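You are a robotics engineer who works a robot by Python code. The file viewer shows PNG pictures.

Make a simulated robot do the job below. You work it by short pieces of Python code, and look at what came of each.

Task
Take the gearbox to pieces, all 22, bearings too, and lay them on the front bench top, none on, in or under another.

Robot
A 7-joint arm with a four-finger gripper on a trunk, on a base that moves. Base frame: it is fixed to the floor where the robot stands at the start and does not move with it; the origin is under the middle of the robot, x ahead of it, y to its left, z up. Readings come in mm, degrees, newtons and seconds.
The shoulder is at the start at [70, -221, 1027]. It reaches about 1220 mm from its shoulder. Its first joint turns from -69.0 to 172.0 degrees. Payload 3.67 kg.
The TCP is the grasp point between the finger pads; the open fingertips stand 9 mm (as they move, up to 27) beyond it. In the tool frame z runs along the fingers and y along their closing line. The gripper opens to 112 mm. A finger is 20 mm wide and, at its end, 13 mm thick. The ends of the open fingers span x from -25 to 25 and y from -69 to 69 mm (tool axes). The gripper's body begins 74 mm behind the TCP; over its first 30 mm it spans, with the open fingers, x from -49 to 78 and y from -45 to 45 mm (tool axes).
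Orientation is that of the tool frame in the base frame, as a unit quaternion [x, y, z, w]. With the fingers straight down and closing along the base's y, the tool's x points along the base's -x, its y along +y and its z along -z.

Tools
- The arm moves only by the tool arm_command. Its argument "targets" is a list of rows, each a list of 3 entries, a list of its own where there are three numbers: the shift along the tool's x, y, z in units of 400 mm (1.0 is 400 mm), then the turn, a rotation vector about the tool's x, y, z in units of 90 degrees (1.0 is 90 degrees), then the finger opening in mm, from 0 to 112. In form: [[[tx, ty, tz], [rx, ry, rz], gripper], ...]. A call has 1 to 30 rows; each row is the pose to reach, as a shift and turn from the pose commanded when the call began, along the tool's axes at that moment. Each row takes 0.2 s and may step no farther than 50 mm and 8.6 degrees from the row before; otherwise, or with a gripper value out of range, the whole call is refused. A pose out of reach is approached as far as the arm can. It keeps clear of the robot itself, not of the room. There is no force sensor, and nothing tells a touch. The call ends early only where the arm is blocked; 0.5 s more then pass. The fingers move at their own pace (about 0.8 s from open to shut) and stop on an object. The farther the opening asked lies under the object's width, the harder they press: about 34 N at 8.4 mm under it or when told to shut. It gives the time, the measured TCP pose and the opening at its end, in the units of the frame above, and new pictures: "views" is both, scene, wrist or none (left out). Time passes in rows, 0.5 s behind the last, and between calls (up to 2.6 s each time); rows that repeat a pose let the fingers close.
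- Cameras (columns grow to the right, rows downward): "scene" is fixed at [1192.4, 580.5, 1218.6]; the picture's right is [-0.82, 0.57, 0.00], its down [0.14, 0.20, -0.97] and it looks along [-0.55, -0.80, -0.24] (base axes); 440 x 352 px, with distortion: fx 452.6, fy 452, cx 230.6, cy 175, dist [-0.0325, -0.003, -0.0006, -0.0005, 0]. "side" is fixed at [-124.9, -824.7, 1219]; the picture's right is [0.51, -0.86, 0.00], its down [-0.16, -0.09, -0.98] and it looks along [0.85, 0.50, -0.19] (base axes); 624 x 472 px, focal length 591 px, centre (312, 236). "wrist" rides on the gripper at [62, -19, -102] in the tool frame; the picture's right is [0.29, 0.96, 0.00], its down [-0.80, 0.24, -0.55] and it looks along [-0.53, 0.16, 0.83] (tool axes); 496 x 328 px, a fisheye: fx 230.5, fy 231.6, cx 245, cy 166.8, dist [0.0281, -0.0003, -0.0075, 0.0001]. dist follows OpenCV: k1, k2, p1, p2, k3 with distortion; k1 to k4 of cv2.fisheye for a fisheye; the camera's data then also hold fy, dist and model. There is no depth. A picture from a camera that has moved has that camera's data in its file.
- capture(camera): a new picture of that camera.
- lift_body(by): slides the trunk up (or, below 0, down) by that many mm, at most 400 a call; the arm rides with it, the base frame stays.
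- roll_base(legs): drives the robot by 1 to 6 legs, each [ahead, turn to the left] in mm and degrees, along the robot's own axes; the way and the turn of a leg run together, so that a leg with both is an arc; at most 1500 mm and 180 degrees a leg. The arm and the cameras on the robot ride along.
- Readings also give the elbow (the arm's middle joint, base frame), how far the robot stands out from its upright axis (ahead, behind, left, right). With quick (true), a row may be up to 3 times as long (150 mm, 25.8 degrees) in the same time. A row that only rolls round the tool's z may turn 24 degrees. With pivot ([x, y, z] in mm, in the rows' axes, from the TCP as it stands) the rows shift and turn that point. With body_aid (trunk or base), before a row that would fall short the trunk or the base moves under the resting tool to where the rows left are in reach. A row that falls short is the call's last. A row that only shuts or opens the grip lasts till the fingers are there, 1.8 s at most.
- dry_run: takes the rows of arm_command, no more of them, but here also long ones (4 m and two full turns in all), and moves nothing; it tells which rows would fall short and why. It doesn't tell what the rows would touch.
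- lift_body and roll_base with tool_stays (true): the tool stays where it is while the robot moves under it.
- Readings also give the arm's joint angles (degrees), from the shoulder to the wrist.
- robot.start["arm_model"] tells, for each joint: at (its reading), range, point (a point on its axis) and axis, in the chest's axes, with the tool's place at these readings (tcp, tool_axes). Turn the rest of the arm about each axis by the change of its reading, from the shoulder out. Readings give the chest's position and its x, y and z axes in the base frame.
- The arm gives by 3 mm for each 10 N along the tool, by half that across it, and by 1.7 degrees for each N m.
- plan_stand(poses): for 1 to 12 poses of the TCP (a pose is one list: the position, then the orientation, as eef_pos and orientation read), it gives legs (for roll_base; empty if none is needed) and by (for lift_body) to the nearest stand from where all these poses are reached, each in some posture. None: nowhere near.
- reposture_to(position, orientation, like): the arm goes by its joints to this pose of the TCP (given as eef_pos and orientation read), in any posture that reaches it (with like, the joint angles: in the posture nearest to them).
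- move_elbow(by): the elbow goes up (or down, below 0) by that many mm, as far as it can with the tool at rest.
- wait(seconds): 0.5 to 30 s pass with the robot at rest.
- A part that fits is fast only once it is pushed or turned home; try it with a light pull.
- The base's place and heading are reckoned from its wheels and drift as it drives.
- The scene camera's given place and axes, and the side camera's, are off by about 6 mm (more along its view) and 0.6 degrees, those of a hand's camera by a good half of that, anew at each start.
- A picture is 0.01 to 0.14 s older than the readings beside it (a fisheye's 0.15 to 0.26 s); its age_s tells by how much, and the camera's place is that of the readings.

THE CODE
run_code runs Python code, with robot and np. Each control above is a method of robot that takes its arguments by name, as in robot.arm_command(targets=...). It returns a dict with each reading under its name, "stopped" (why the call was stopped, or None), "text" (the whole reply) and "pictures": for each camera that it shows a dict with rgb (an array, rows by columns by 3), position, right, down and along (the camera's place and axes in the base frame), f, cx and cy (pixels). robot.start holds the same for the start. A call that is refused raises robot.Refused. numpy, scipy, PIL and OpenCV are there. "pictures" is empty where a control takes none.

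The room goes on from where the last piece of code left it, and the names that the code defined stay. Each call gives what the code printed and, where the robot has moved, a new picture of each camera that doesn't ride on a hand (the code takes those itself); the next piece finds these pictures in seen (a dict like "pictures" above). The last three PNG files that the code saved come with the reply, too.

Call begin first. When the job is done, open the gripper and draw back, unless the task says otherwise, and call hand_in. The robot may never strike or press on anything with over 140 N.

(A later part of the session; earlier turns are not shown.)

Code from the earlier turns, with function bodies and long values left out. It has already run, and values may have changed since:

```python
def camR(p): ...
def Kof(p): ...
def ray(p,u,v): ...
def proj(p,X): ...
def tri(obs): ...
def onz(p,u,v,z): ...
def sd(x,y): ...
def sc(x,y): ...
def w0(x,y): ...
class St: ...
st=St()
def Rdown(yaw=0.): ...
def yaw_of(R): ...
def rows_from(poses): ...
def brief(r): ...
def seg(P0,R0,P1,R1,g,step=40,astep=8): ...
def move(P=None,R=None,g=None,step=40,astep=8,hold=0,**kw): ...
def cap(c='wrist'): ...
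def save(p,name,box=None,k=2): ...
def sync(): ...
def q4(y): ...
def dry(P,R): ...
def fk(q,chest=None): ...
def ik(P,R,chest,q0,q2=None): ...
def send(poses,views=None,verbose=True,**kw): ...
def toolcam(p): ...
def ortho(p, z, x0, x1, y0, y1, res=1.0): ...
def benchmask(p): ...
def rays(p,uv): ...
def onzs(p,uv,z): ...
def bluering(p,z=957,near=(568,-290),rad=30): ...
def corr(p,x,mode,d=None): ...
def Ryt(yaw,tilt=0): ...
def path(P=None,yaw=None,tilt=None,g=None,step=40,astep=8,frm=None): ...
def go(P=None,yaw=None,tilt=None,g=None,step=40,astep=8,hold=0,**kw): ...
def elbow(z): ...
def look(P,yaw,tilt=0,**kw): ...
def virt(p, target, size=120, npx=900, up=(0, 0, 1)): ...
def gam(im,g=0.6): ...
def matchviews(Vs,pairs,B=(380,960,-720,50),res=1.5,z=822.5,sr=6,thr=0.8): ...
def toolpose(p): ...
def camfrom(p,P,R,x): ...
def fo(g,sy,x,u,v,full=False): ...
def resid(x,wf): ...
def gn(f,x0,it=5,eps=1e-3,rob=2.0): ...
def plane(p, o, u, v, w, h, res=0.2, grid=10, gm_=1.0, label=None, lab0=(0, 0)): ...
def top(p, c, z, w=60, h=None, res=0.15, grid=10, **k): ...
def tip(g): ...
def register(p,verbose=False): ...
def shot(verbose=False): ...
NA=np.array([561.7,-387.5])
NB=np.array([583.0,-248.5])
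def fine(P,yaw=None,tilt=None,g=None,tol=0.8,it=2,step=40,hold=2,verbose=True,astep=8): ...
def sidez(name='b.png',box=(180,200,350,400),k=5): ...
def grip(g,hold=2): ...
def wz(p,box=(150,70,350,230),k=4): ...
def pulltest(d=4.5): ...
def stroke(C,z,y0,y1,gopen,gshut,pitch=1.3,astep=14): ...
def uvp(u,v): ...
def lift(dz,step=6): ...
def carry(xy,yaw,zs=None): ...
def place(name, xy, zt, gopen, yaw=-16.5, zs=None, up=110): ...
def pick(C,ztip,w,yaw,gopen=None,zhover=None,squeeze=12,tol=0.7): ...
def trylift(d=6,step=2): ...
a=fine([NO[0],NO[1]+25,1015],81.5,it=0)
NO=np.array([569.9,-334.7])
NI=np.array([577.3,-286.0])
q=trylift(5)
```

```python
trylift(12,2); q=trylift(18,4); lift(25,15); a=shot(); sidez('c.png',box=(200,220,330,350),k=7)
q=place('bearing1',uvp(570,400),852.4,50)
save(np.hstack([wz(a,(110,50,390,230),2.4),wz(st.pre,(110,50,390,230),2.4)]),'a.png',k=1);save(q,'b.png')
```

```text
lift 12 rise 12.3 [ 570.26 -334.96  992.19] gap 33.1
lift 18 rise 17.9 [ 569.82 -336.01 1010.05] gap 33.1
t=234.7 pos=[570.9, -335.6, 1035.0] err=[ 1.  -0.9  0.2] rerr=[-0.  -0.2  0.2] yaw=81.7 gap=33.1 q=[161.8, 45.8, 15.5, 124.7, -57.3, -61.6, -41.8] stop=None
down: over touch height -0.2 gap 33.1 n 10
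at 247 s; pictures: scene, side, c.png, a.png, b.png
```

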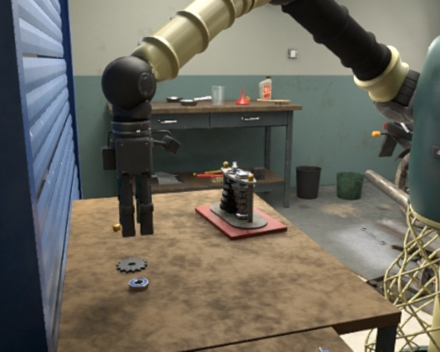

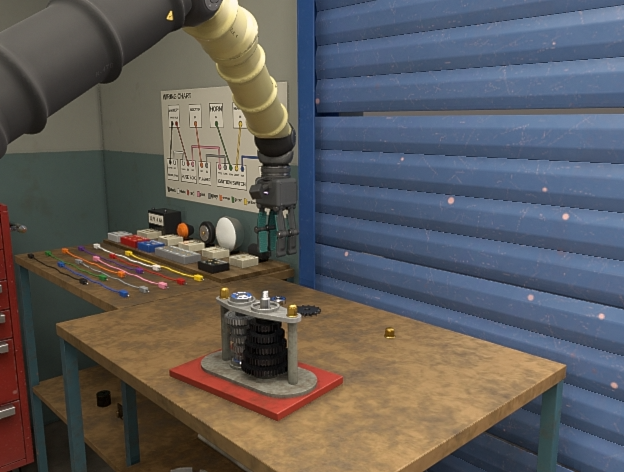

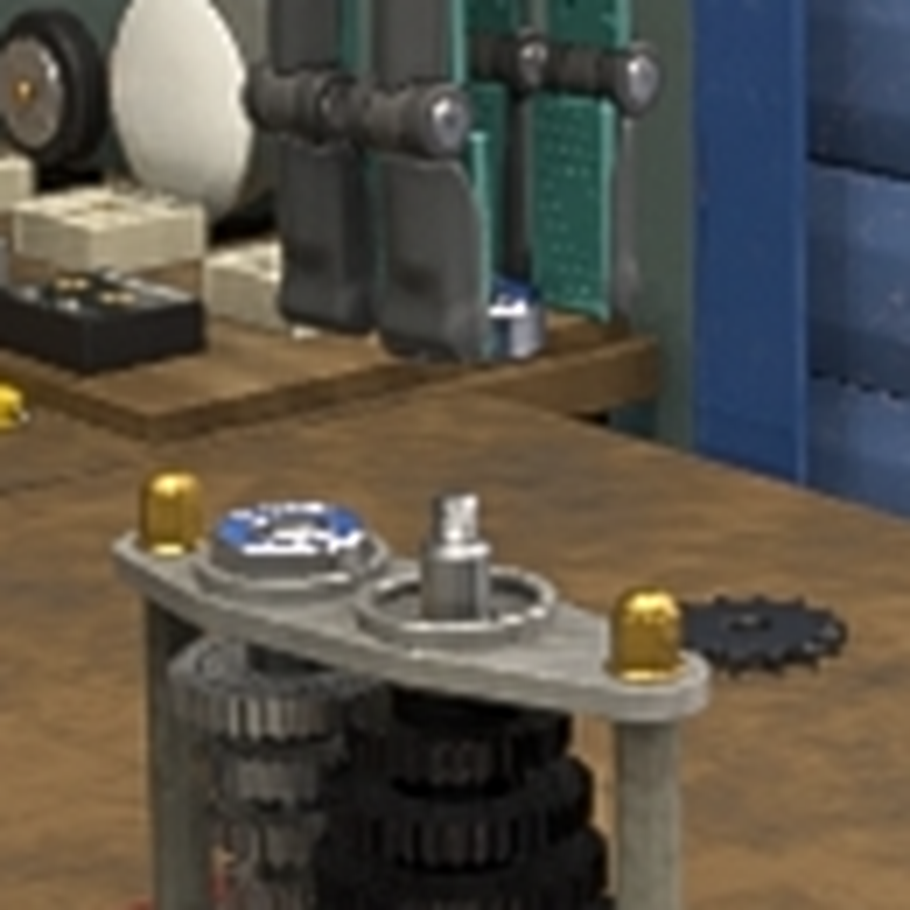

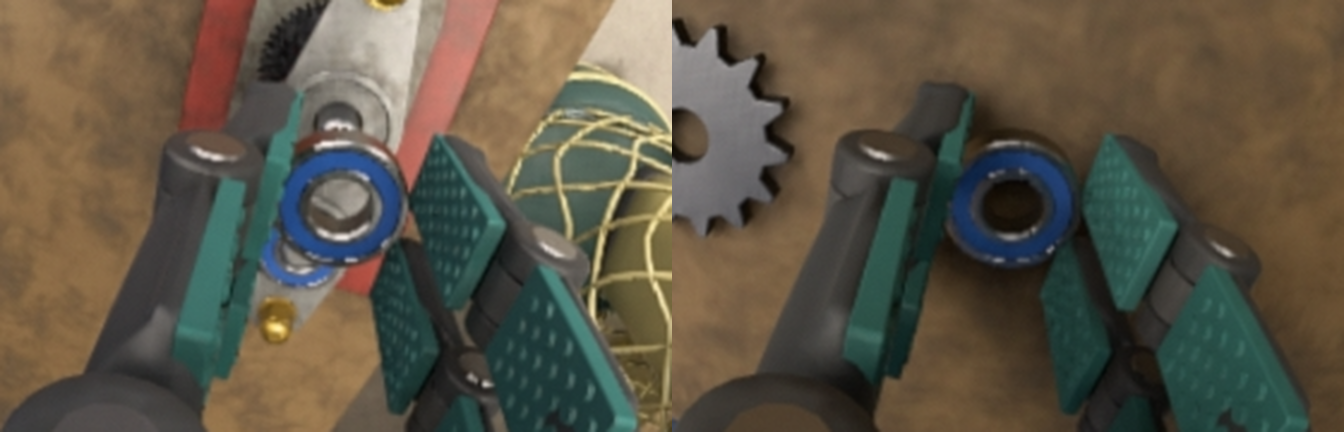

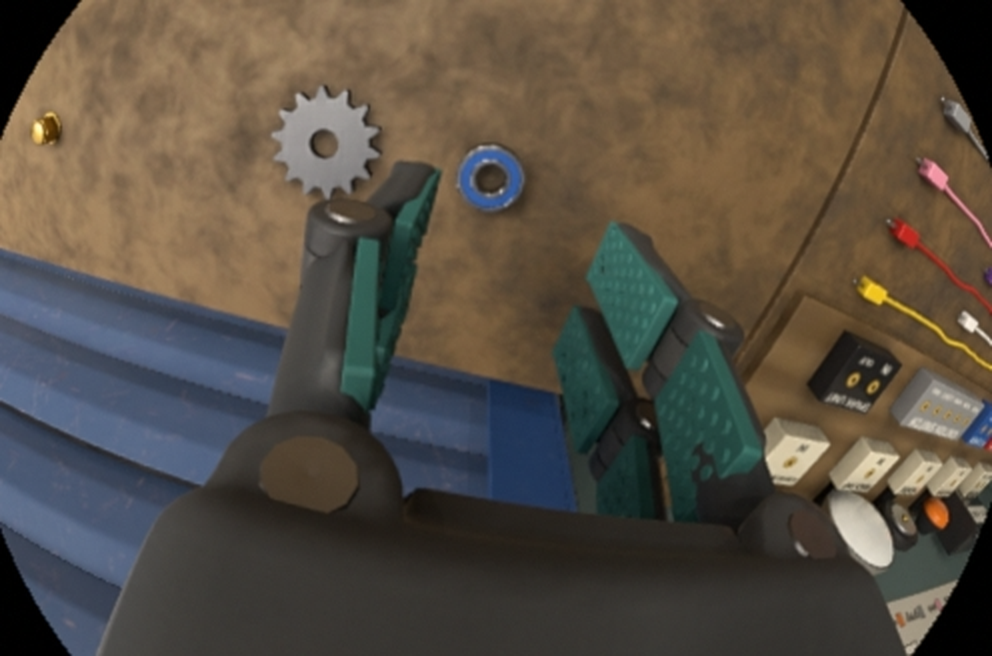

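```python
go([st.pos[0],st.pos[1],1030],verbose=False)
go([*NI,1030],81.5,g=46,verbose=False)
pick(NI,948.5,33.5,81.5,gopen=46,zhover=1008)
q=trylift(5)
assert q['P'][2]-st.zg>3
trylift(12,2); q=trylift(14,4); lift(25,15); a=shot(); sidez('c.png',box=(200,220,330,350),k=7)
save(np.hstack([wz(st.b,(110,50,390,230),2.4),wz(a,(110,50,390,230),2.4)]),'a.png',k=1)
```

```text
at [ 577.2  -286.39  974.26] err [-0.1  -0.39 -0.55] n 18
closed gap 33.2 [ 576.96 -286.86  976.27]
lift 5 rise 2.4 [ 577.38 -286.44  978.69] gap 33.2
Traceback (most recent call last):
  File "code34", line 6, in <module>
    assert q['P'][2]-st.zg>3
           ^^^^^^^^^^^^^^^^^
AssertionError
at 258 s; pictures: scene, side
```

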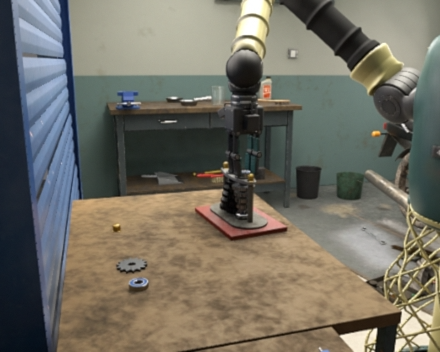

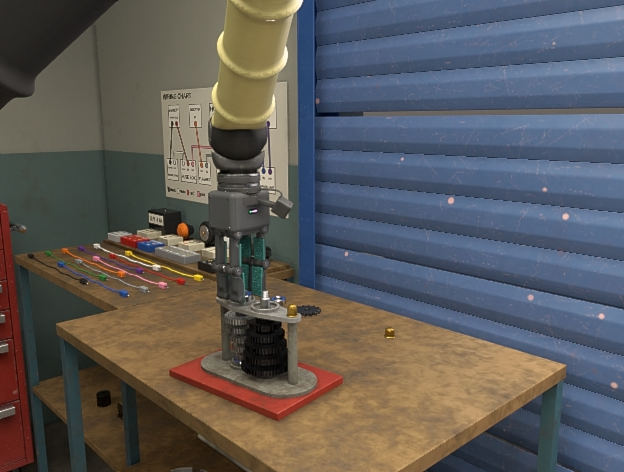

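```python
q=trylift(5)
save(np.hstack([wz(st.b,(110,50,390,230),2.4),wz(q,(110,50,390,230),2.4)]),'a.png',k=1)
```

```text
lift 5 rise 6.3 [ 577.28 -286.79  984.99] gap 33.2
at 259 s; pictures: scene, side, a.png
```

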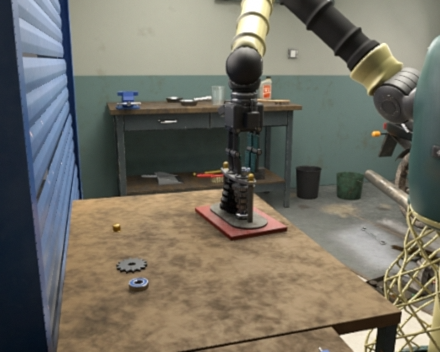

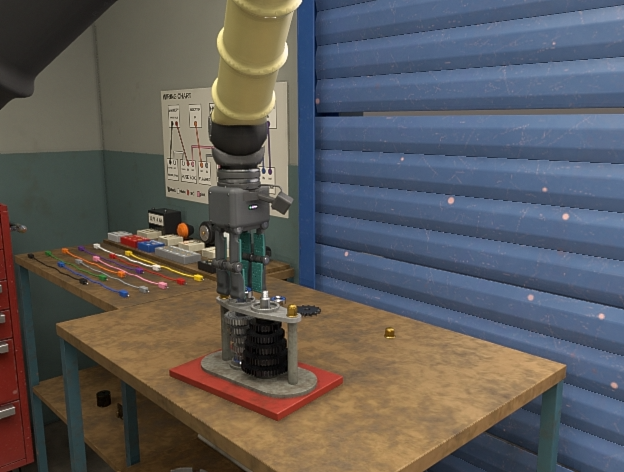

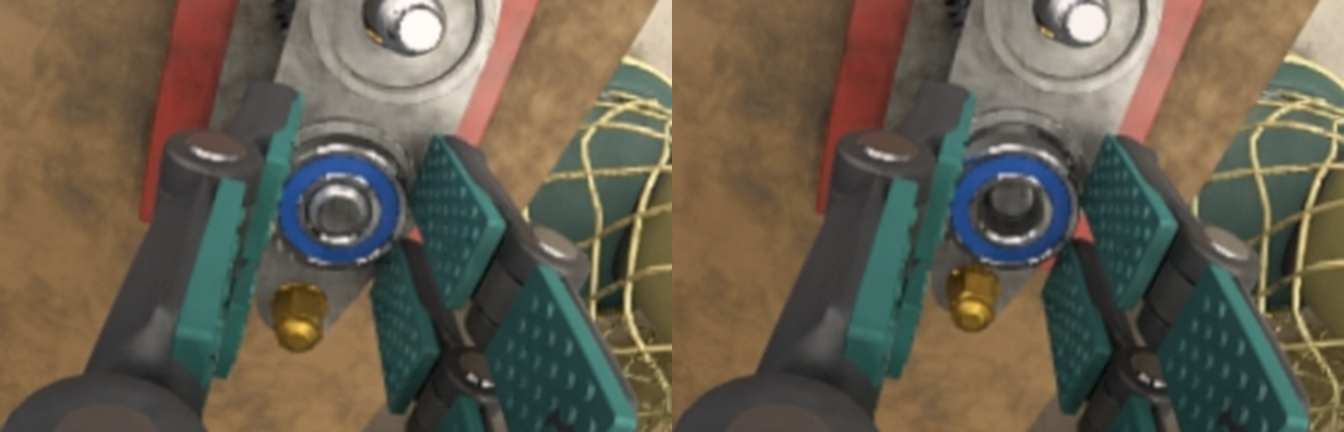

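```python
trylift(14,3); lift(35,15)
q=place('bearing2',uvp(650,395),851.9,50)
save(q,'b.png')
go([st.pos[0],st.pos[1],1030],g=70,verbose=False)
b1=fine([NB[0]+57,NB[1]+12,1005],-8.5,it=0)
b2=fine([NB[0]+15,NB[1],1005],-8.5,it=0)
a1=fine([NA[0]+57,NA[1]+12,1005],-8.5,it=0)
a2=fine([NA[0]+15,NA[1],1005],-8.5,it=0)
save(np.vstack([np.hstack([top(b1,NB,956,30,res=.06,grid=5),top(b2,NB,956,30,res=.06,grid=5),top(b1,NB,943.5,30,res=.06,grid=5)]),np.hstack([top(a1,NA,956,30,res=.06,grid=5),top(a2,NA,956,30,res=.06,grid=5),top(a1,NA,943.5,30,res=.06,grid=5)])]),'a.png',k=1)
print(b1['position'],a1['position'])
```

```text
lift 14 rise 14.5 [ 577.56 -287.13  999.52] gap 33.2
t=262.1 pos=[577.4, -286.8, 1032.7] err=[ 0.1 -0.8 -1.1] rerr=[ 0.  0. -0.] yaw=81.5 gap=33.2 q=[158.0, 41.5, 20.3, 125.1, -55.1, -59.2, -38.0] stop=None
down: over touch height 0.6 gap 33.2 n 3
  fine [ 1.41 -4.14  3.45] n 177 rot [-0.07 -0.14 -0.04] gap 70.0
  fine [ 1.52 -2.95  0.61] n 135 rot [-0.1  -0.14 -0.04] gap 70.0
  fine [ 2.02 -1.95  1.46] n 155 rot [ 0.17 -0.01 -0.1 ] gap 70.0
  fine [ 1.56 -1.37  0.84] n 124 rot [-0.09 -0.18 -0.03] gap 70.0
[ 580.7  -253.74 1108.72] [ 560.22 -390.9  1106.8 ]
at 280 s; pictures: scene, side, b.png, a.png
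```

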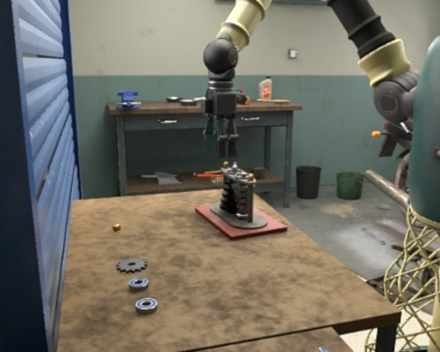

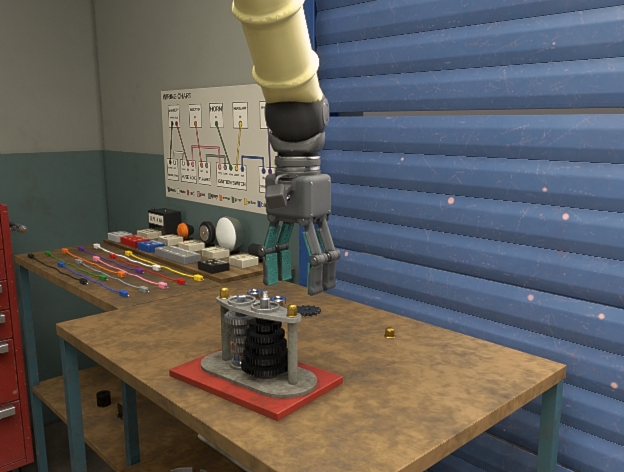

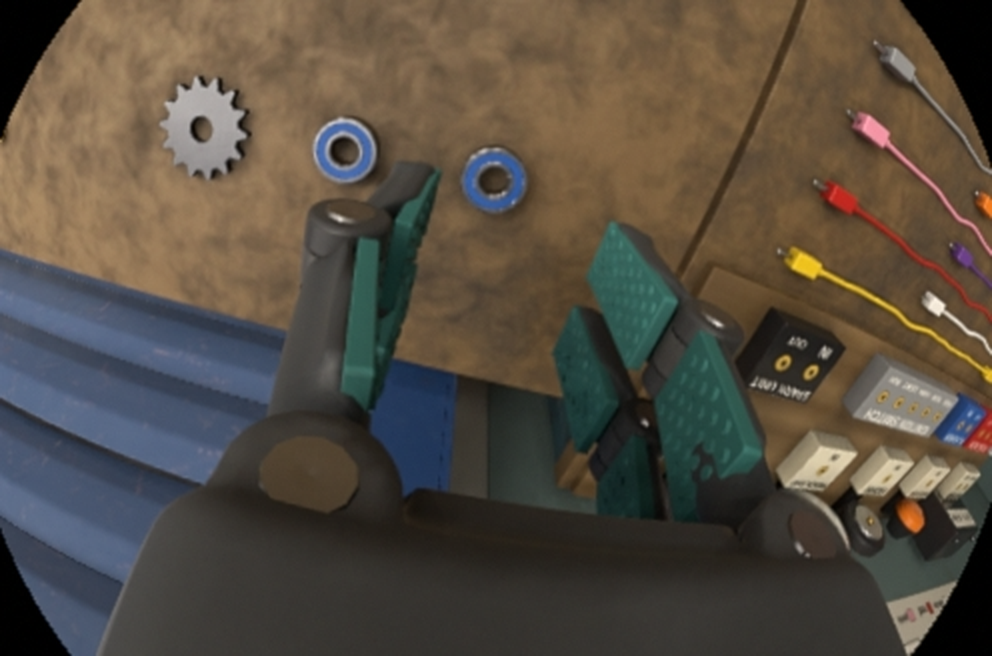

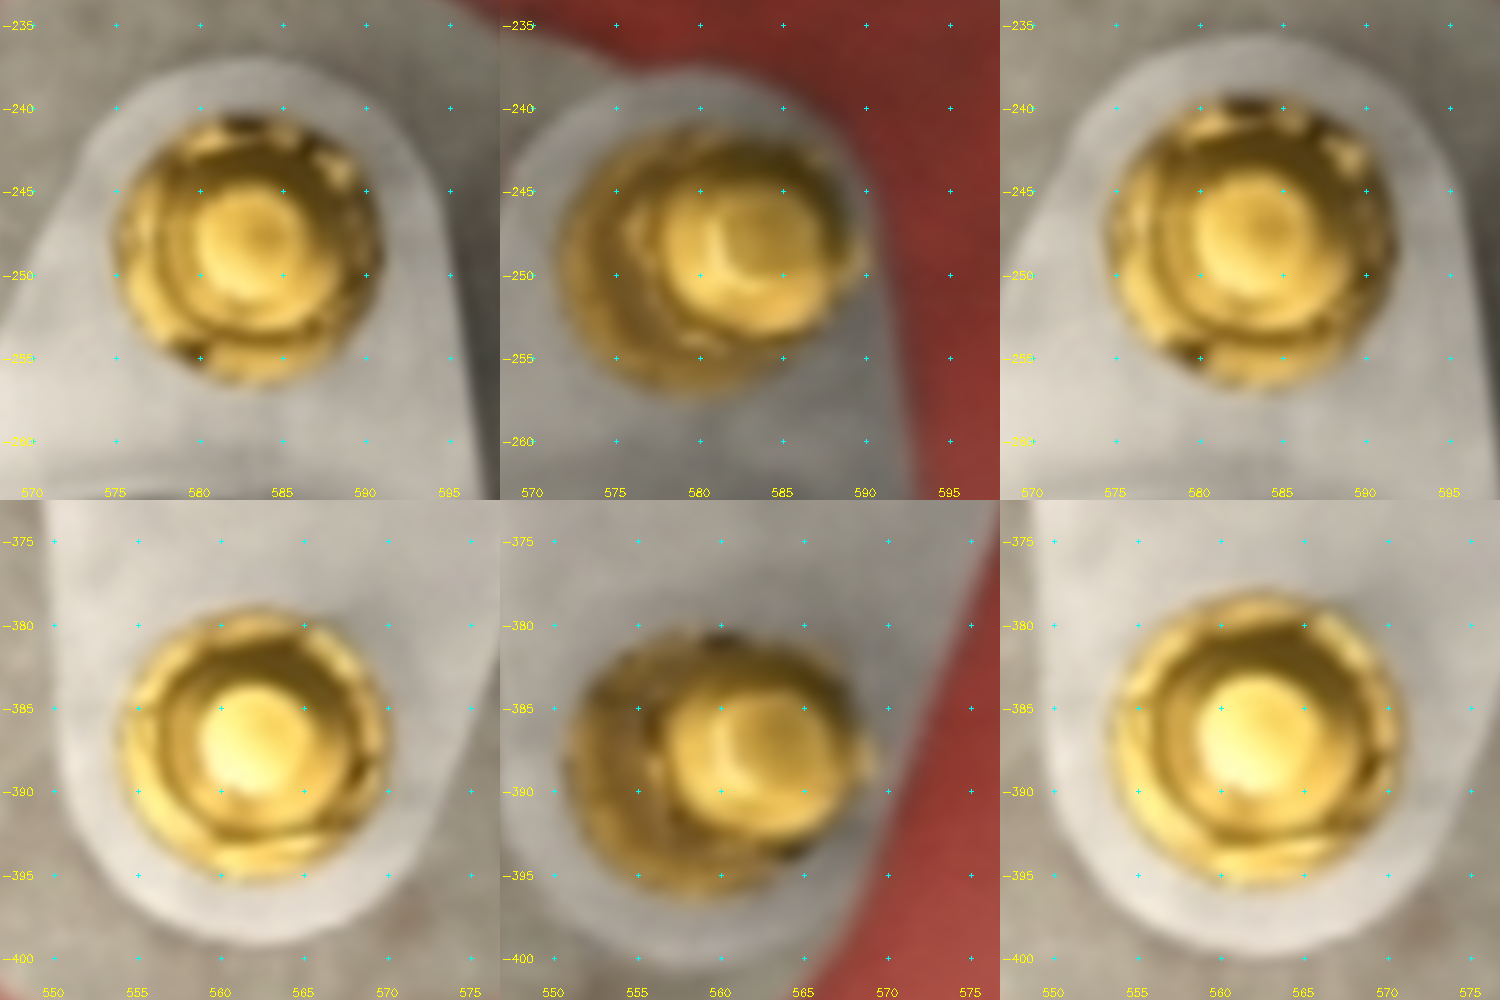

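```python
NA=np.array([562.1,-386.9]); NB=np.array([583.2,-248.1])
go([*NA,1010],-50,g=24,verbose=False)
fine([*NA,1000],-110,g=24,it=1)
z=975.2
q=fine([*NA,z],step=6)
grip(0); a=shot()
go([*NA,z+0.2],-50,astep=8,hold=1); b=shot()
go([*NA,z+0.3],-20,astep=8,hold=1); c=shot()
save(np.hstack([wz(z_,(200,70,320,190),4) for z_ in (q,a,b,c)]),'a.png',k=0.9)
```

```text
fine [ 0.87 -2.03  0.5 ] n 86 rot [ 0.14 -0.08  0.06] gap 24.0
  fine [ 0.37 -0.47  1.16] n 87 rot [ 0.15 -0.09  0.22] gap 24.0
  fine [-0.26 -0.13  0.77] n 73 rot [ 0.13 -0.04  0.21] gap 24.0
t=287.2 pos=[562.0, -386.6, 975.3] err=[-0.1  0.3  0.1] rerr=[-0.  -0.2  0.5] yaw=-109.5 gap=9.5 q=[157.4, 6.1, -17.9, 125.6, 2.9, -31.0, 88.4] stop=None
t=289.2 pos=[561.6, -386.4, 975.4] err=[-0.5  0.5 -0. ] rerr=[-0.  -0.1  0.2] yaw=-49.8 gap=9.5 q=[160.3, 17.5, -11.2, 125.6, -23.0, -33.2, 52.5] stop=None
t=290.4 pos=[562.4, -387.3, 975.9] err=[ 0.3 -0.4  0.4] rerr=[-0.3 -0.2 -0.1] yaw=-20.1 gap=9.5 q=[161.6, 23.7, -7.8, 125.8, -34.8, -36.4, 33.4] stop=None
at 290 s; pictures: scene, side, a.png
```

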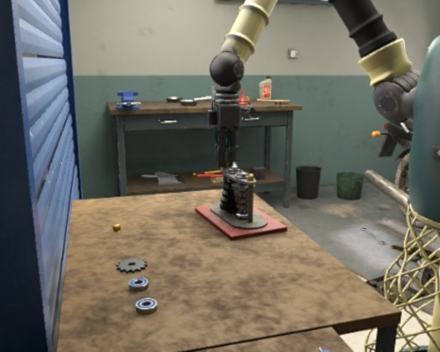

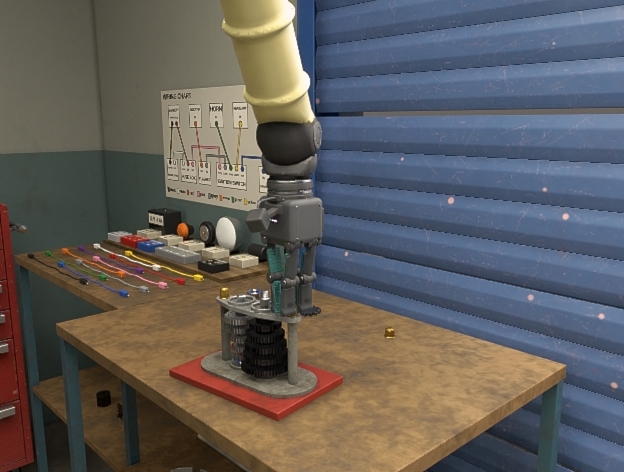

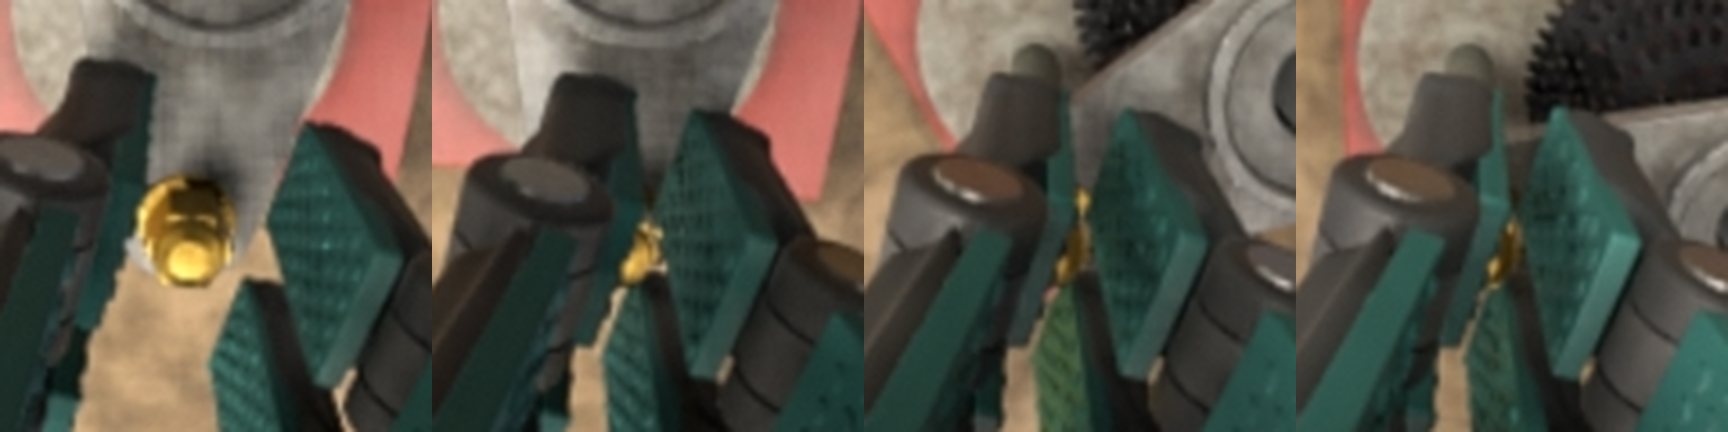

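```python
z+=0.8
go([*NA,z],130,astep=12,hold=1)
rise,P,z0=pulltest(5)
assert rise<2.5
go(P,hold=1,verbose=False); go(g=24,hold=1,verbose=False)
for k in range(5):
    free,z=stroke(NA,z,-110,130,24,0,pitch=1.25)
    if free: break
print(free,z,k); save(wz(st.p),'a.png',k=1); sidez(box=(200,260,330,350),k=8)
```

```text
t=293.3 pos=[561.4, -388.8, 977.1] err=[-0.7 -1.9  1.1] rerr=[-0.2 -0.2  0.2] yaw=130.2 gap=9.5 q=[160.3, 54.1, 11.9, 125.7, -67.3, -62.6, -89.8] stop=None
pull: z0 977.2 rise -1.1 gap 9.5
start err [0.46 0.37 0.42] gap 9.5 9.1 z0 976.7 q [160.2, 54.5, 12.3, 125.6, -67.4, -63.1, -90.0]
pull: z0 977.6 rise -0.7 gap 9.1
start err [ 0.03 -0.02  0.01] gap 9.8 9.8 z0 976.6 q [160.2, 54.7, 12.5, 125.6, -67.5, -63.4, -90.0]
pull: z0 977.2 rise 0.1 gap 9.8
start err [0.5  0.11 0.16] gap 9.7 9.7 z0 977.3 q [160.0, 55.4, 13.1, 125.6, -67.9, -64.2, -89.5]
pull: z0 979.2 rise -1.1 gap 9.7
start err [ 0.22 -0.05  0.15] gap 9.4 9.4 z0 978.4 q [159.8, 55.6, 13.5, 125.6, -68.1, -64.5, -89.2]
pull: z0 979.0 rise 0.0 gap 9.4
start err [-0.64 -0.07 -0.31] gap 9.3 9.3 z0 979.2 q [159.9, 55.6, 13.5, 125.7, -68.1, -64.5, -89.2]
pull: z0 979.5 rise 0.3 gap 9.3
False 980.1666666666669 4
at 352 s; pictures: scene, side, a.png, b.png
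```

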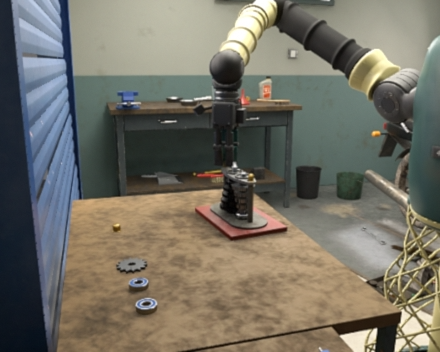

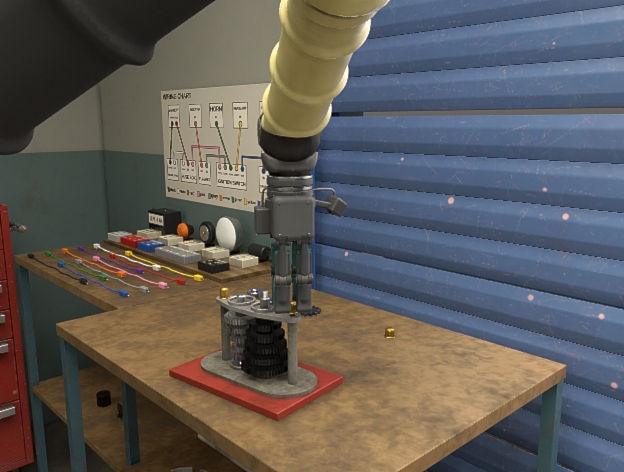

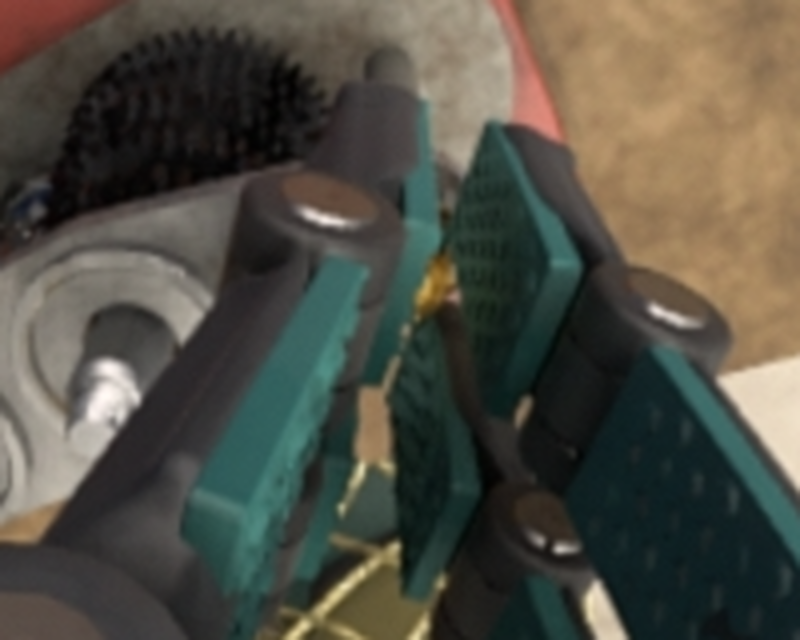

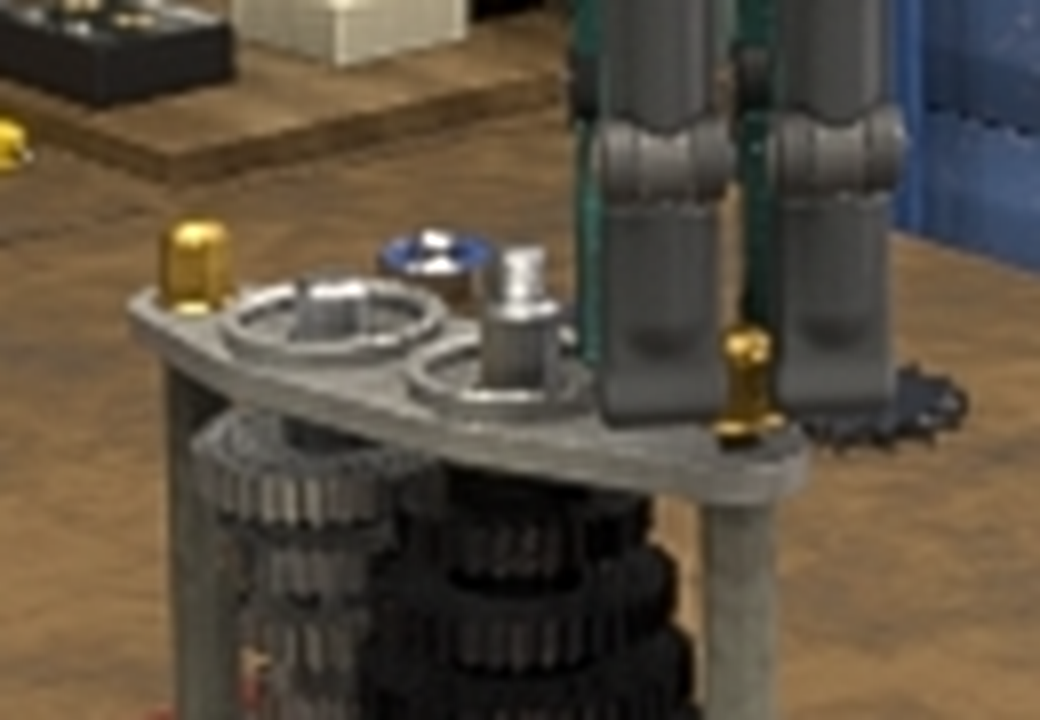

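```python
z-=0.7
for k in range(4):
    free,z=stroke(NA,z,-110,130,24,0,pitch=1.1)
    if free: break
print(free,z,k)
if free: trylift(15,4)
save(wz(st.p),'a.png',k=1); sidez(box=(200,240,330,350),k=8)
```

```text
start err [-0.59 -0.27 -0.35] gap 9.3 9.3 z0 980.2 q [160.0, 56.2, 14.0, 125.6, -68.1, -65.2, -89.1]
pull: z0 980.9 rise 4.7 gap 9.3
True 980.2000000000002 0
lift 15 rise 14.1 [ 561.68 -387.57  999.69] gap 9.3
at 363 s; pictures: scene, side, a.png, b.png
```

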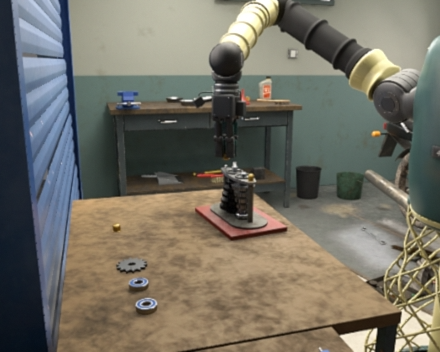

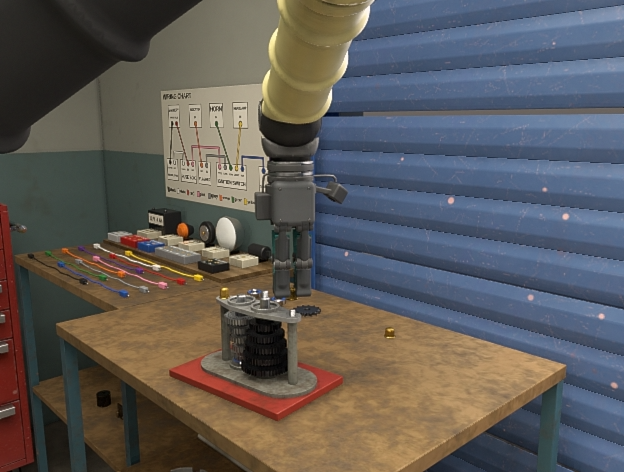

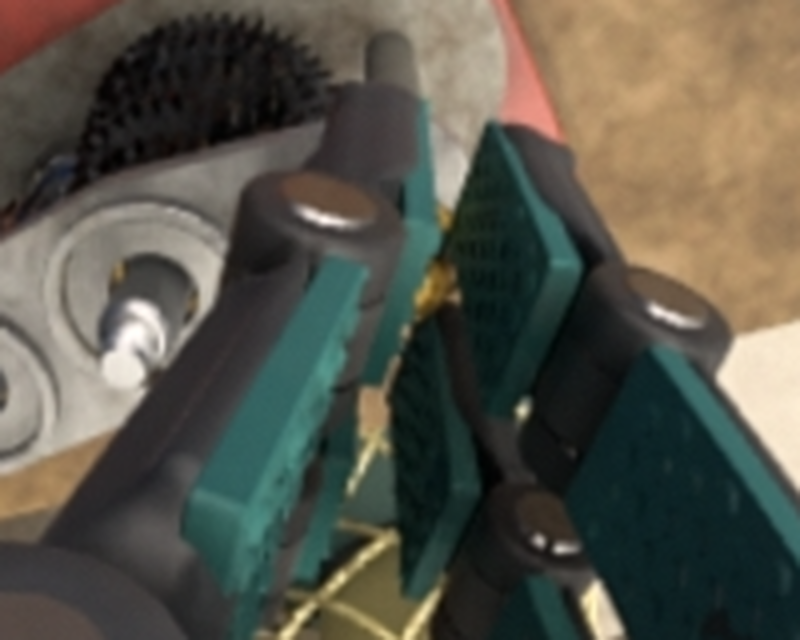

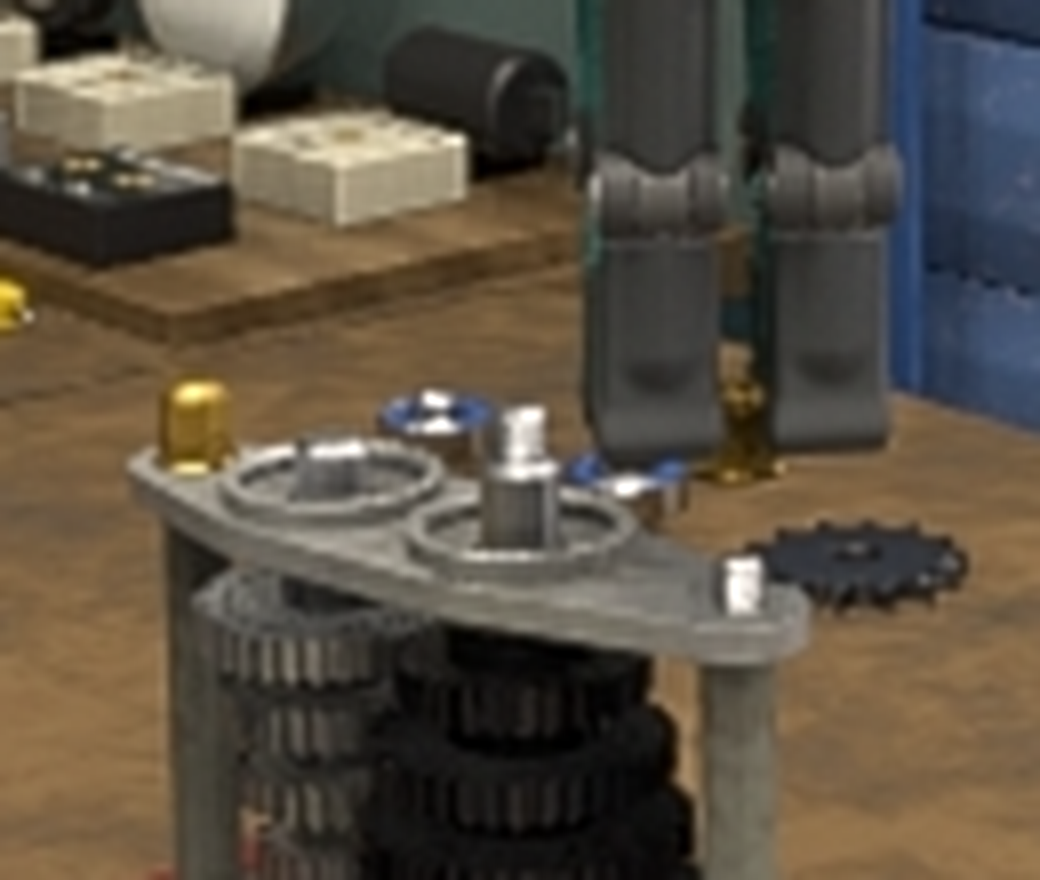

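```python
lift(30,15)
q=place('nutA',uvp(335,420),852.8,28)
save(q,'b.png')
```

```text
t=363.7 pos=[561.5, -388.1, 1031.5] err=[-0.6 -1.2  1.8] rerr=[-0.  -0.  -0.3] yaw=129.7 gap=9.3 q=[164.2, 56.0, 15.2, 124.3, -63.9, -69.7, -90.9] stop=None
down: over touch height -0.2 gap 9.3 n 5
at 377 s; pictures: scene, side, b.png
```

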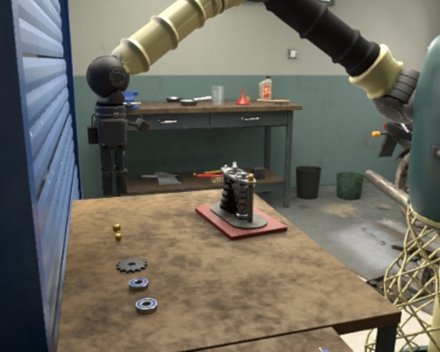

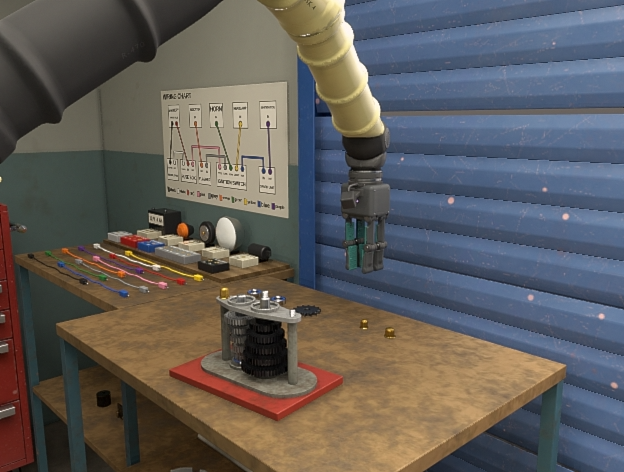

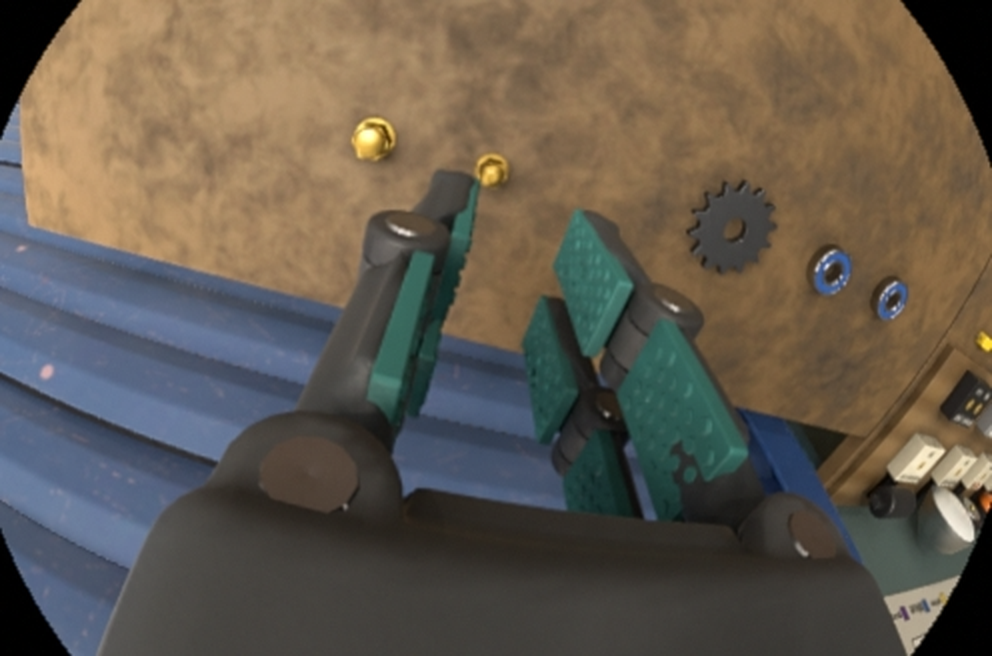

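```python
go([st.pos[0],st.pos[1],1030],g=22,verbose=False)
go([*NB,1020],-30,verbose=False)
fine([*NB,995],-90,g=22,it=2)
z=978.0
q=fine([*NB,z],step=6); print(st.last['joint angles'])
grip(0); a=shot()
L=[q,a]
for y in (-60,-30,0):
    z+=0.1; go([*NB,z],y,astep=8,hold=1); L.append(shot())
save(np.hstack([wz(z_,(200,70,320,190),4) for z_ in L]),'a.png',k=0.75)
```

```text
fine [-0.16  0.8   0.84] n 78 rot [-0.16 -0.04  0.01] gap 22.2
  fine [ 0.36  0.27 -0.47] n 77 rot [-0.21 -0.04 -0.01] gap 22.2
  fine [ 0.   -0.28 -0.79] n 65 rot [-0.16 -0.04  0.04] gap 22.2
[157.2, 1.2, -2.7, 126.3, -0.5, -30.8, 87.5]
t=385.2 pos=[582.2, -248.8, 976.9] err=[-1.  -0.7 -1.1] rerr=[-0.1 -0.1 -0.2] yaw=-90.2 gap=9.7 q=[157.2, 1.1, -2.6, 126.4, -0.3, -30.7, 87.6] stop=None
t=386.4 pos=[582.1, -249.0, 977.0] err=[-1.1 -0.9 -1.1] rerr=[-0.3 -0.2 -0. ] yaw=-60.0 gap=9.3 q=[157.4, 7.0, 0.9, 126.5, -13.6, -31.3, 69.7] stop=None
t=387.6 pos=[582.1, -249.1, 977.1] err=[-1.1 -1.  -1.1] rerr=[-0.1 -0.3  0.1] yaw=-29.9 gap=9.3 q=[157.0, 13.4, 4.7, 126.5, -26.5, -33.6, 51.4] stop=None
t=388.8 pos=[582.1, -249.1, 977.2] err=[-1.1 -1.  -1.1] rerr=[-0.1 -0.1  0.1] yaw=0.1 gap=9.3 q=[156.3, 19.9, 8.9, 126.5, -37.8, -37.4, 31.9] stop=None
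at 389 s; pictures: scene, side, a.png
```

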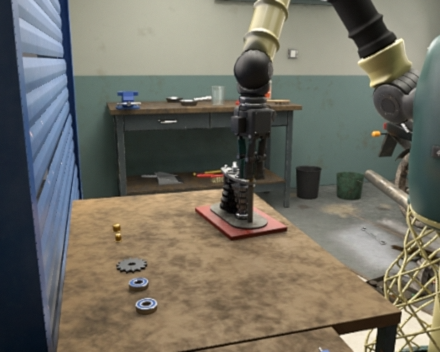

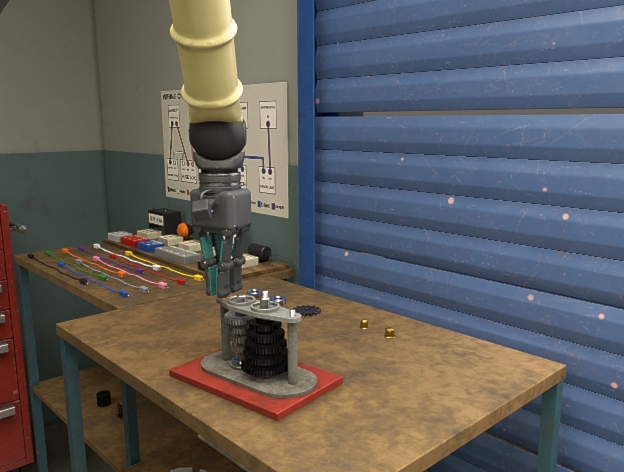

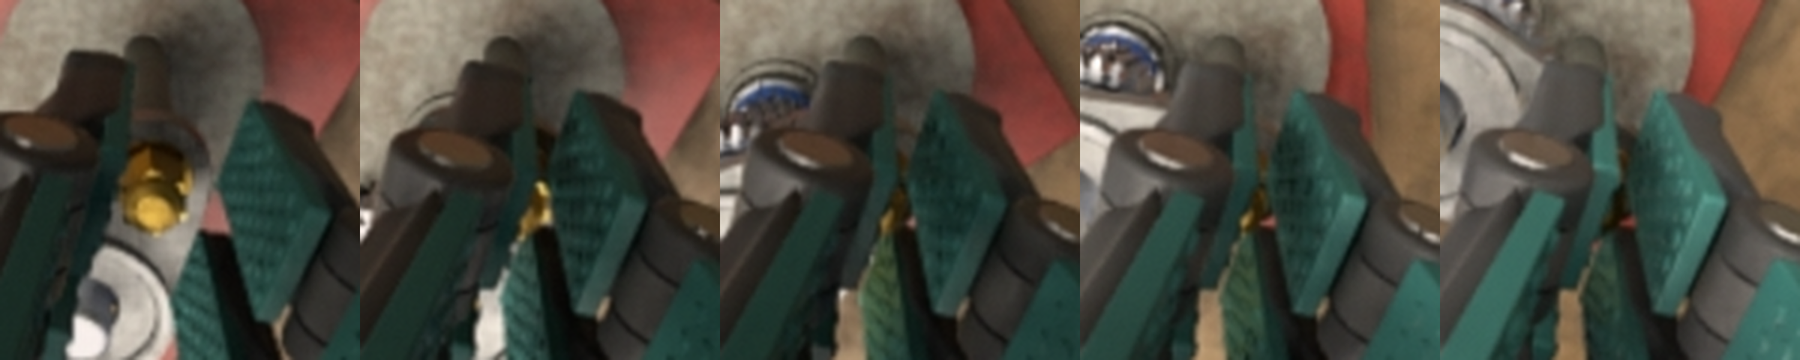

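```python
z+=0.5
go([*NB,z],180,astep=10,hold=1)
rise,P,z0=pulltest(5)
assert rise<2.5
go(P,hold=1,verbose=False); go(g=22,hold=1,verbose=False)
for k in range(6):
    go([*NB,985],step=6,hold=1,verbose=False); go(yaw=-90,astep=22,hold=1,verbose=False)
    free,z=stroke(NB,z,-90,180,22,0,pitch=1.0,astep=12)
    if free: break
print(free,z,k)
if free: trylift(15,4)
save(wz(st.p),'a.png',k=1); sidez(box=(190,240,320,350),k=8)
```

```text
t=392.7 pos=[582.6, -248.2, 977.4] err=[-0.6 -0.1 -1.4] rerr=[-0.  -0.3  0.1] yaw=-179.9 gap=9.3 q=[142.3, 48.5, 35.8, 126.5, -68.8, -64.4, -122.9] stop=None
pull: z0 977.8 rise -0.1 gap 9.3
start err [-0.29 -0.14  0.05] gap 7.2 6.7 z0 978.7 q [142.2, 48.8, 36.1, 126.3, -68.5, -64.7, -123.4]
pull: z0 979.4 rise -0.2 gap 6.7
start err [ 0.42 -0.54 -0.77] gap 9.2 9.2 z0 979.1 q [142.1, 49.1, 36.4, 126.4, -68.7, -64.9, -123.1]
pull: z0 980.2 rise -0.8 gap 9.2
start err [ 0.52 -0.55  0.03] gap 7.2 6.8 z0 979.5 q [142.1, 49.0, 36.6, 126.3, -68.5, -65.2, -123.3]
pull: z0 981.4 rise -0.8 gap 6.8
start err [ 0.3   0.46 -0.49] gap 9.2 9.2 z0 981.6 q [141.7, 49.4, 37.2, 126.3, -68.8, -65.7, -122.9]
pull: z0 982.1 rise 0.0 gap 9.2
start err [0.76 0.57 0.43] gap 7.4 7.0 z0 981.8 q [141.8, 49.3, 37.2, 126.2, -68.6, -65.9, -122.8]
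pull: z0 981.9 rise 4.5 gap 7.0
True 982.5500000000001 4
lift 15 rise 13.8 [ 582.58 -248.15 1000.22] gap 7.0
at 459 s; pictures: scene, side, a.png, b.png
```

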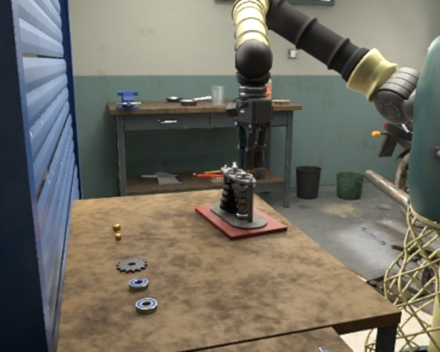

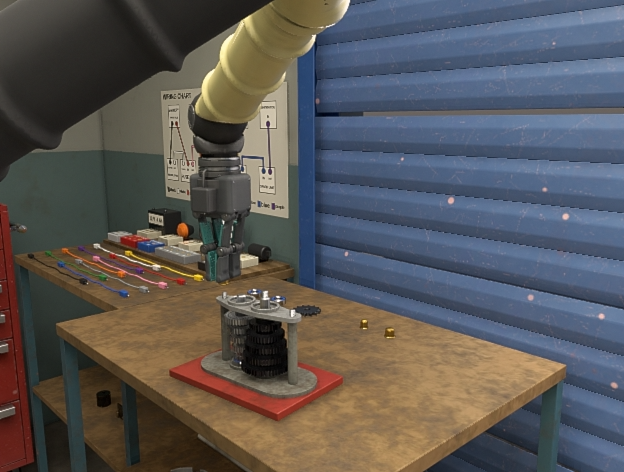

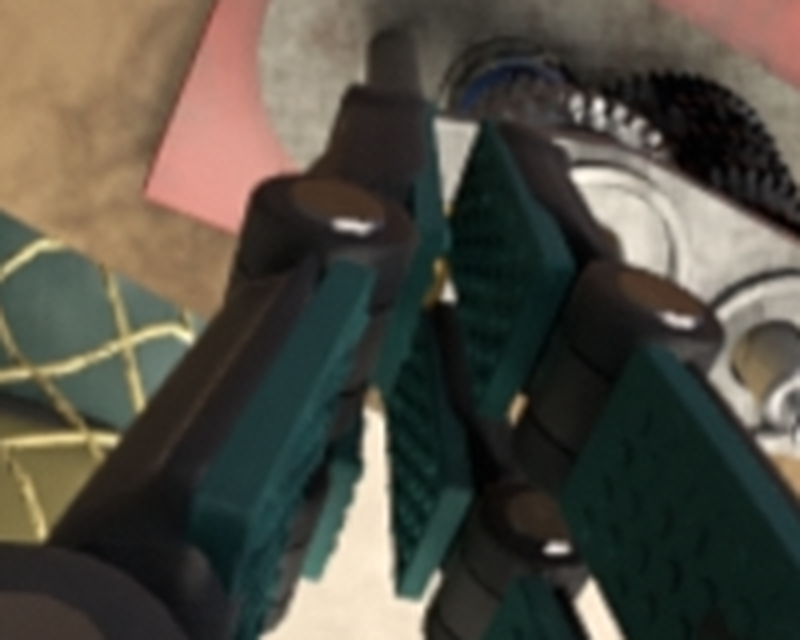

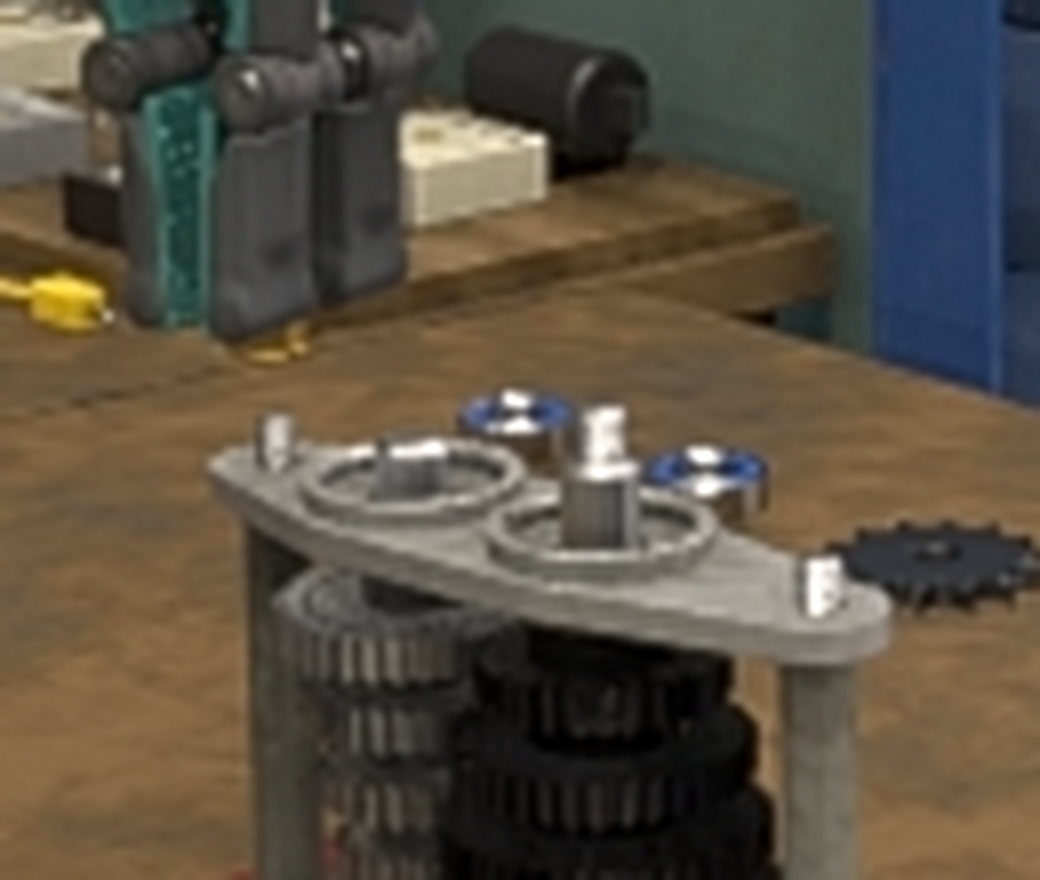

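```python
lift(30,15)
q=place('nutB',uvp(400,420),854.7,28)
save(q,'b.png')
go([st.pos[0],st.pos[1],1030],g=80,verbose=False)
b1=fine([625,-305,1025],-8.5,it=0)
ax=(NB-NA)/np.linalg.norm(NB-NA); MID=(NA+NB)/2; axp=np.array([ax[1],-ax[0]])
print(MID,np.degrees(np.arctan2(ax[1],ax[0])),(NO-MID)@ax,(NI-MID)@ax,(NO-MID)@axp,(NI-MID)@axp,np.linalg.norm(NB-NA))
def along(p,z,s0=0,w=180,h=80,res=.12,**k): return plane(p,[*(MID+s0*ax),z],[*ax,0],[*(-axp),0],w,h,res,lab0=(s0,0),**k)
save(along(b1,942.5),'a.png',k=1)
```

```text
t=460.1 pos=[582.9, -249.5, 1029.0] err=[-0.3 -1.4 -3.1] rerr=[-0.1  0.1  0. ] yaw=-180.0 gap=7.0 q=[145.3, 49.8, 39.2, 125.0, -64.3, -70.2, -124.7] stop=None
down: over touch height -0.1 gap 7.0 n 2
  fine [1.09 2.47 1.15] n 201 rot [ 0.13 -0.2   0.1 ] gap 80.0
[ 572.65 -317.5 ] 81.35622908972194 -17.41793922106774 31.84107000289417 -0.13376580725404097 -0.1369710582266095 140.39462240413624
at 475 s; pictures: scene, side, b.png, a.png
```

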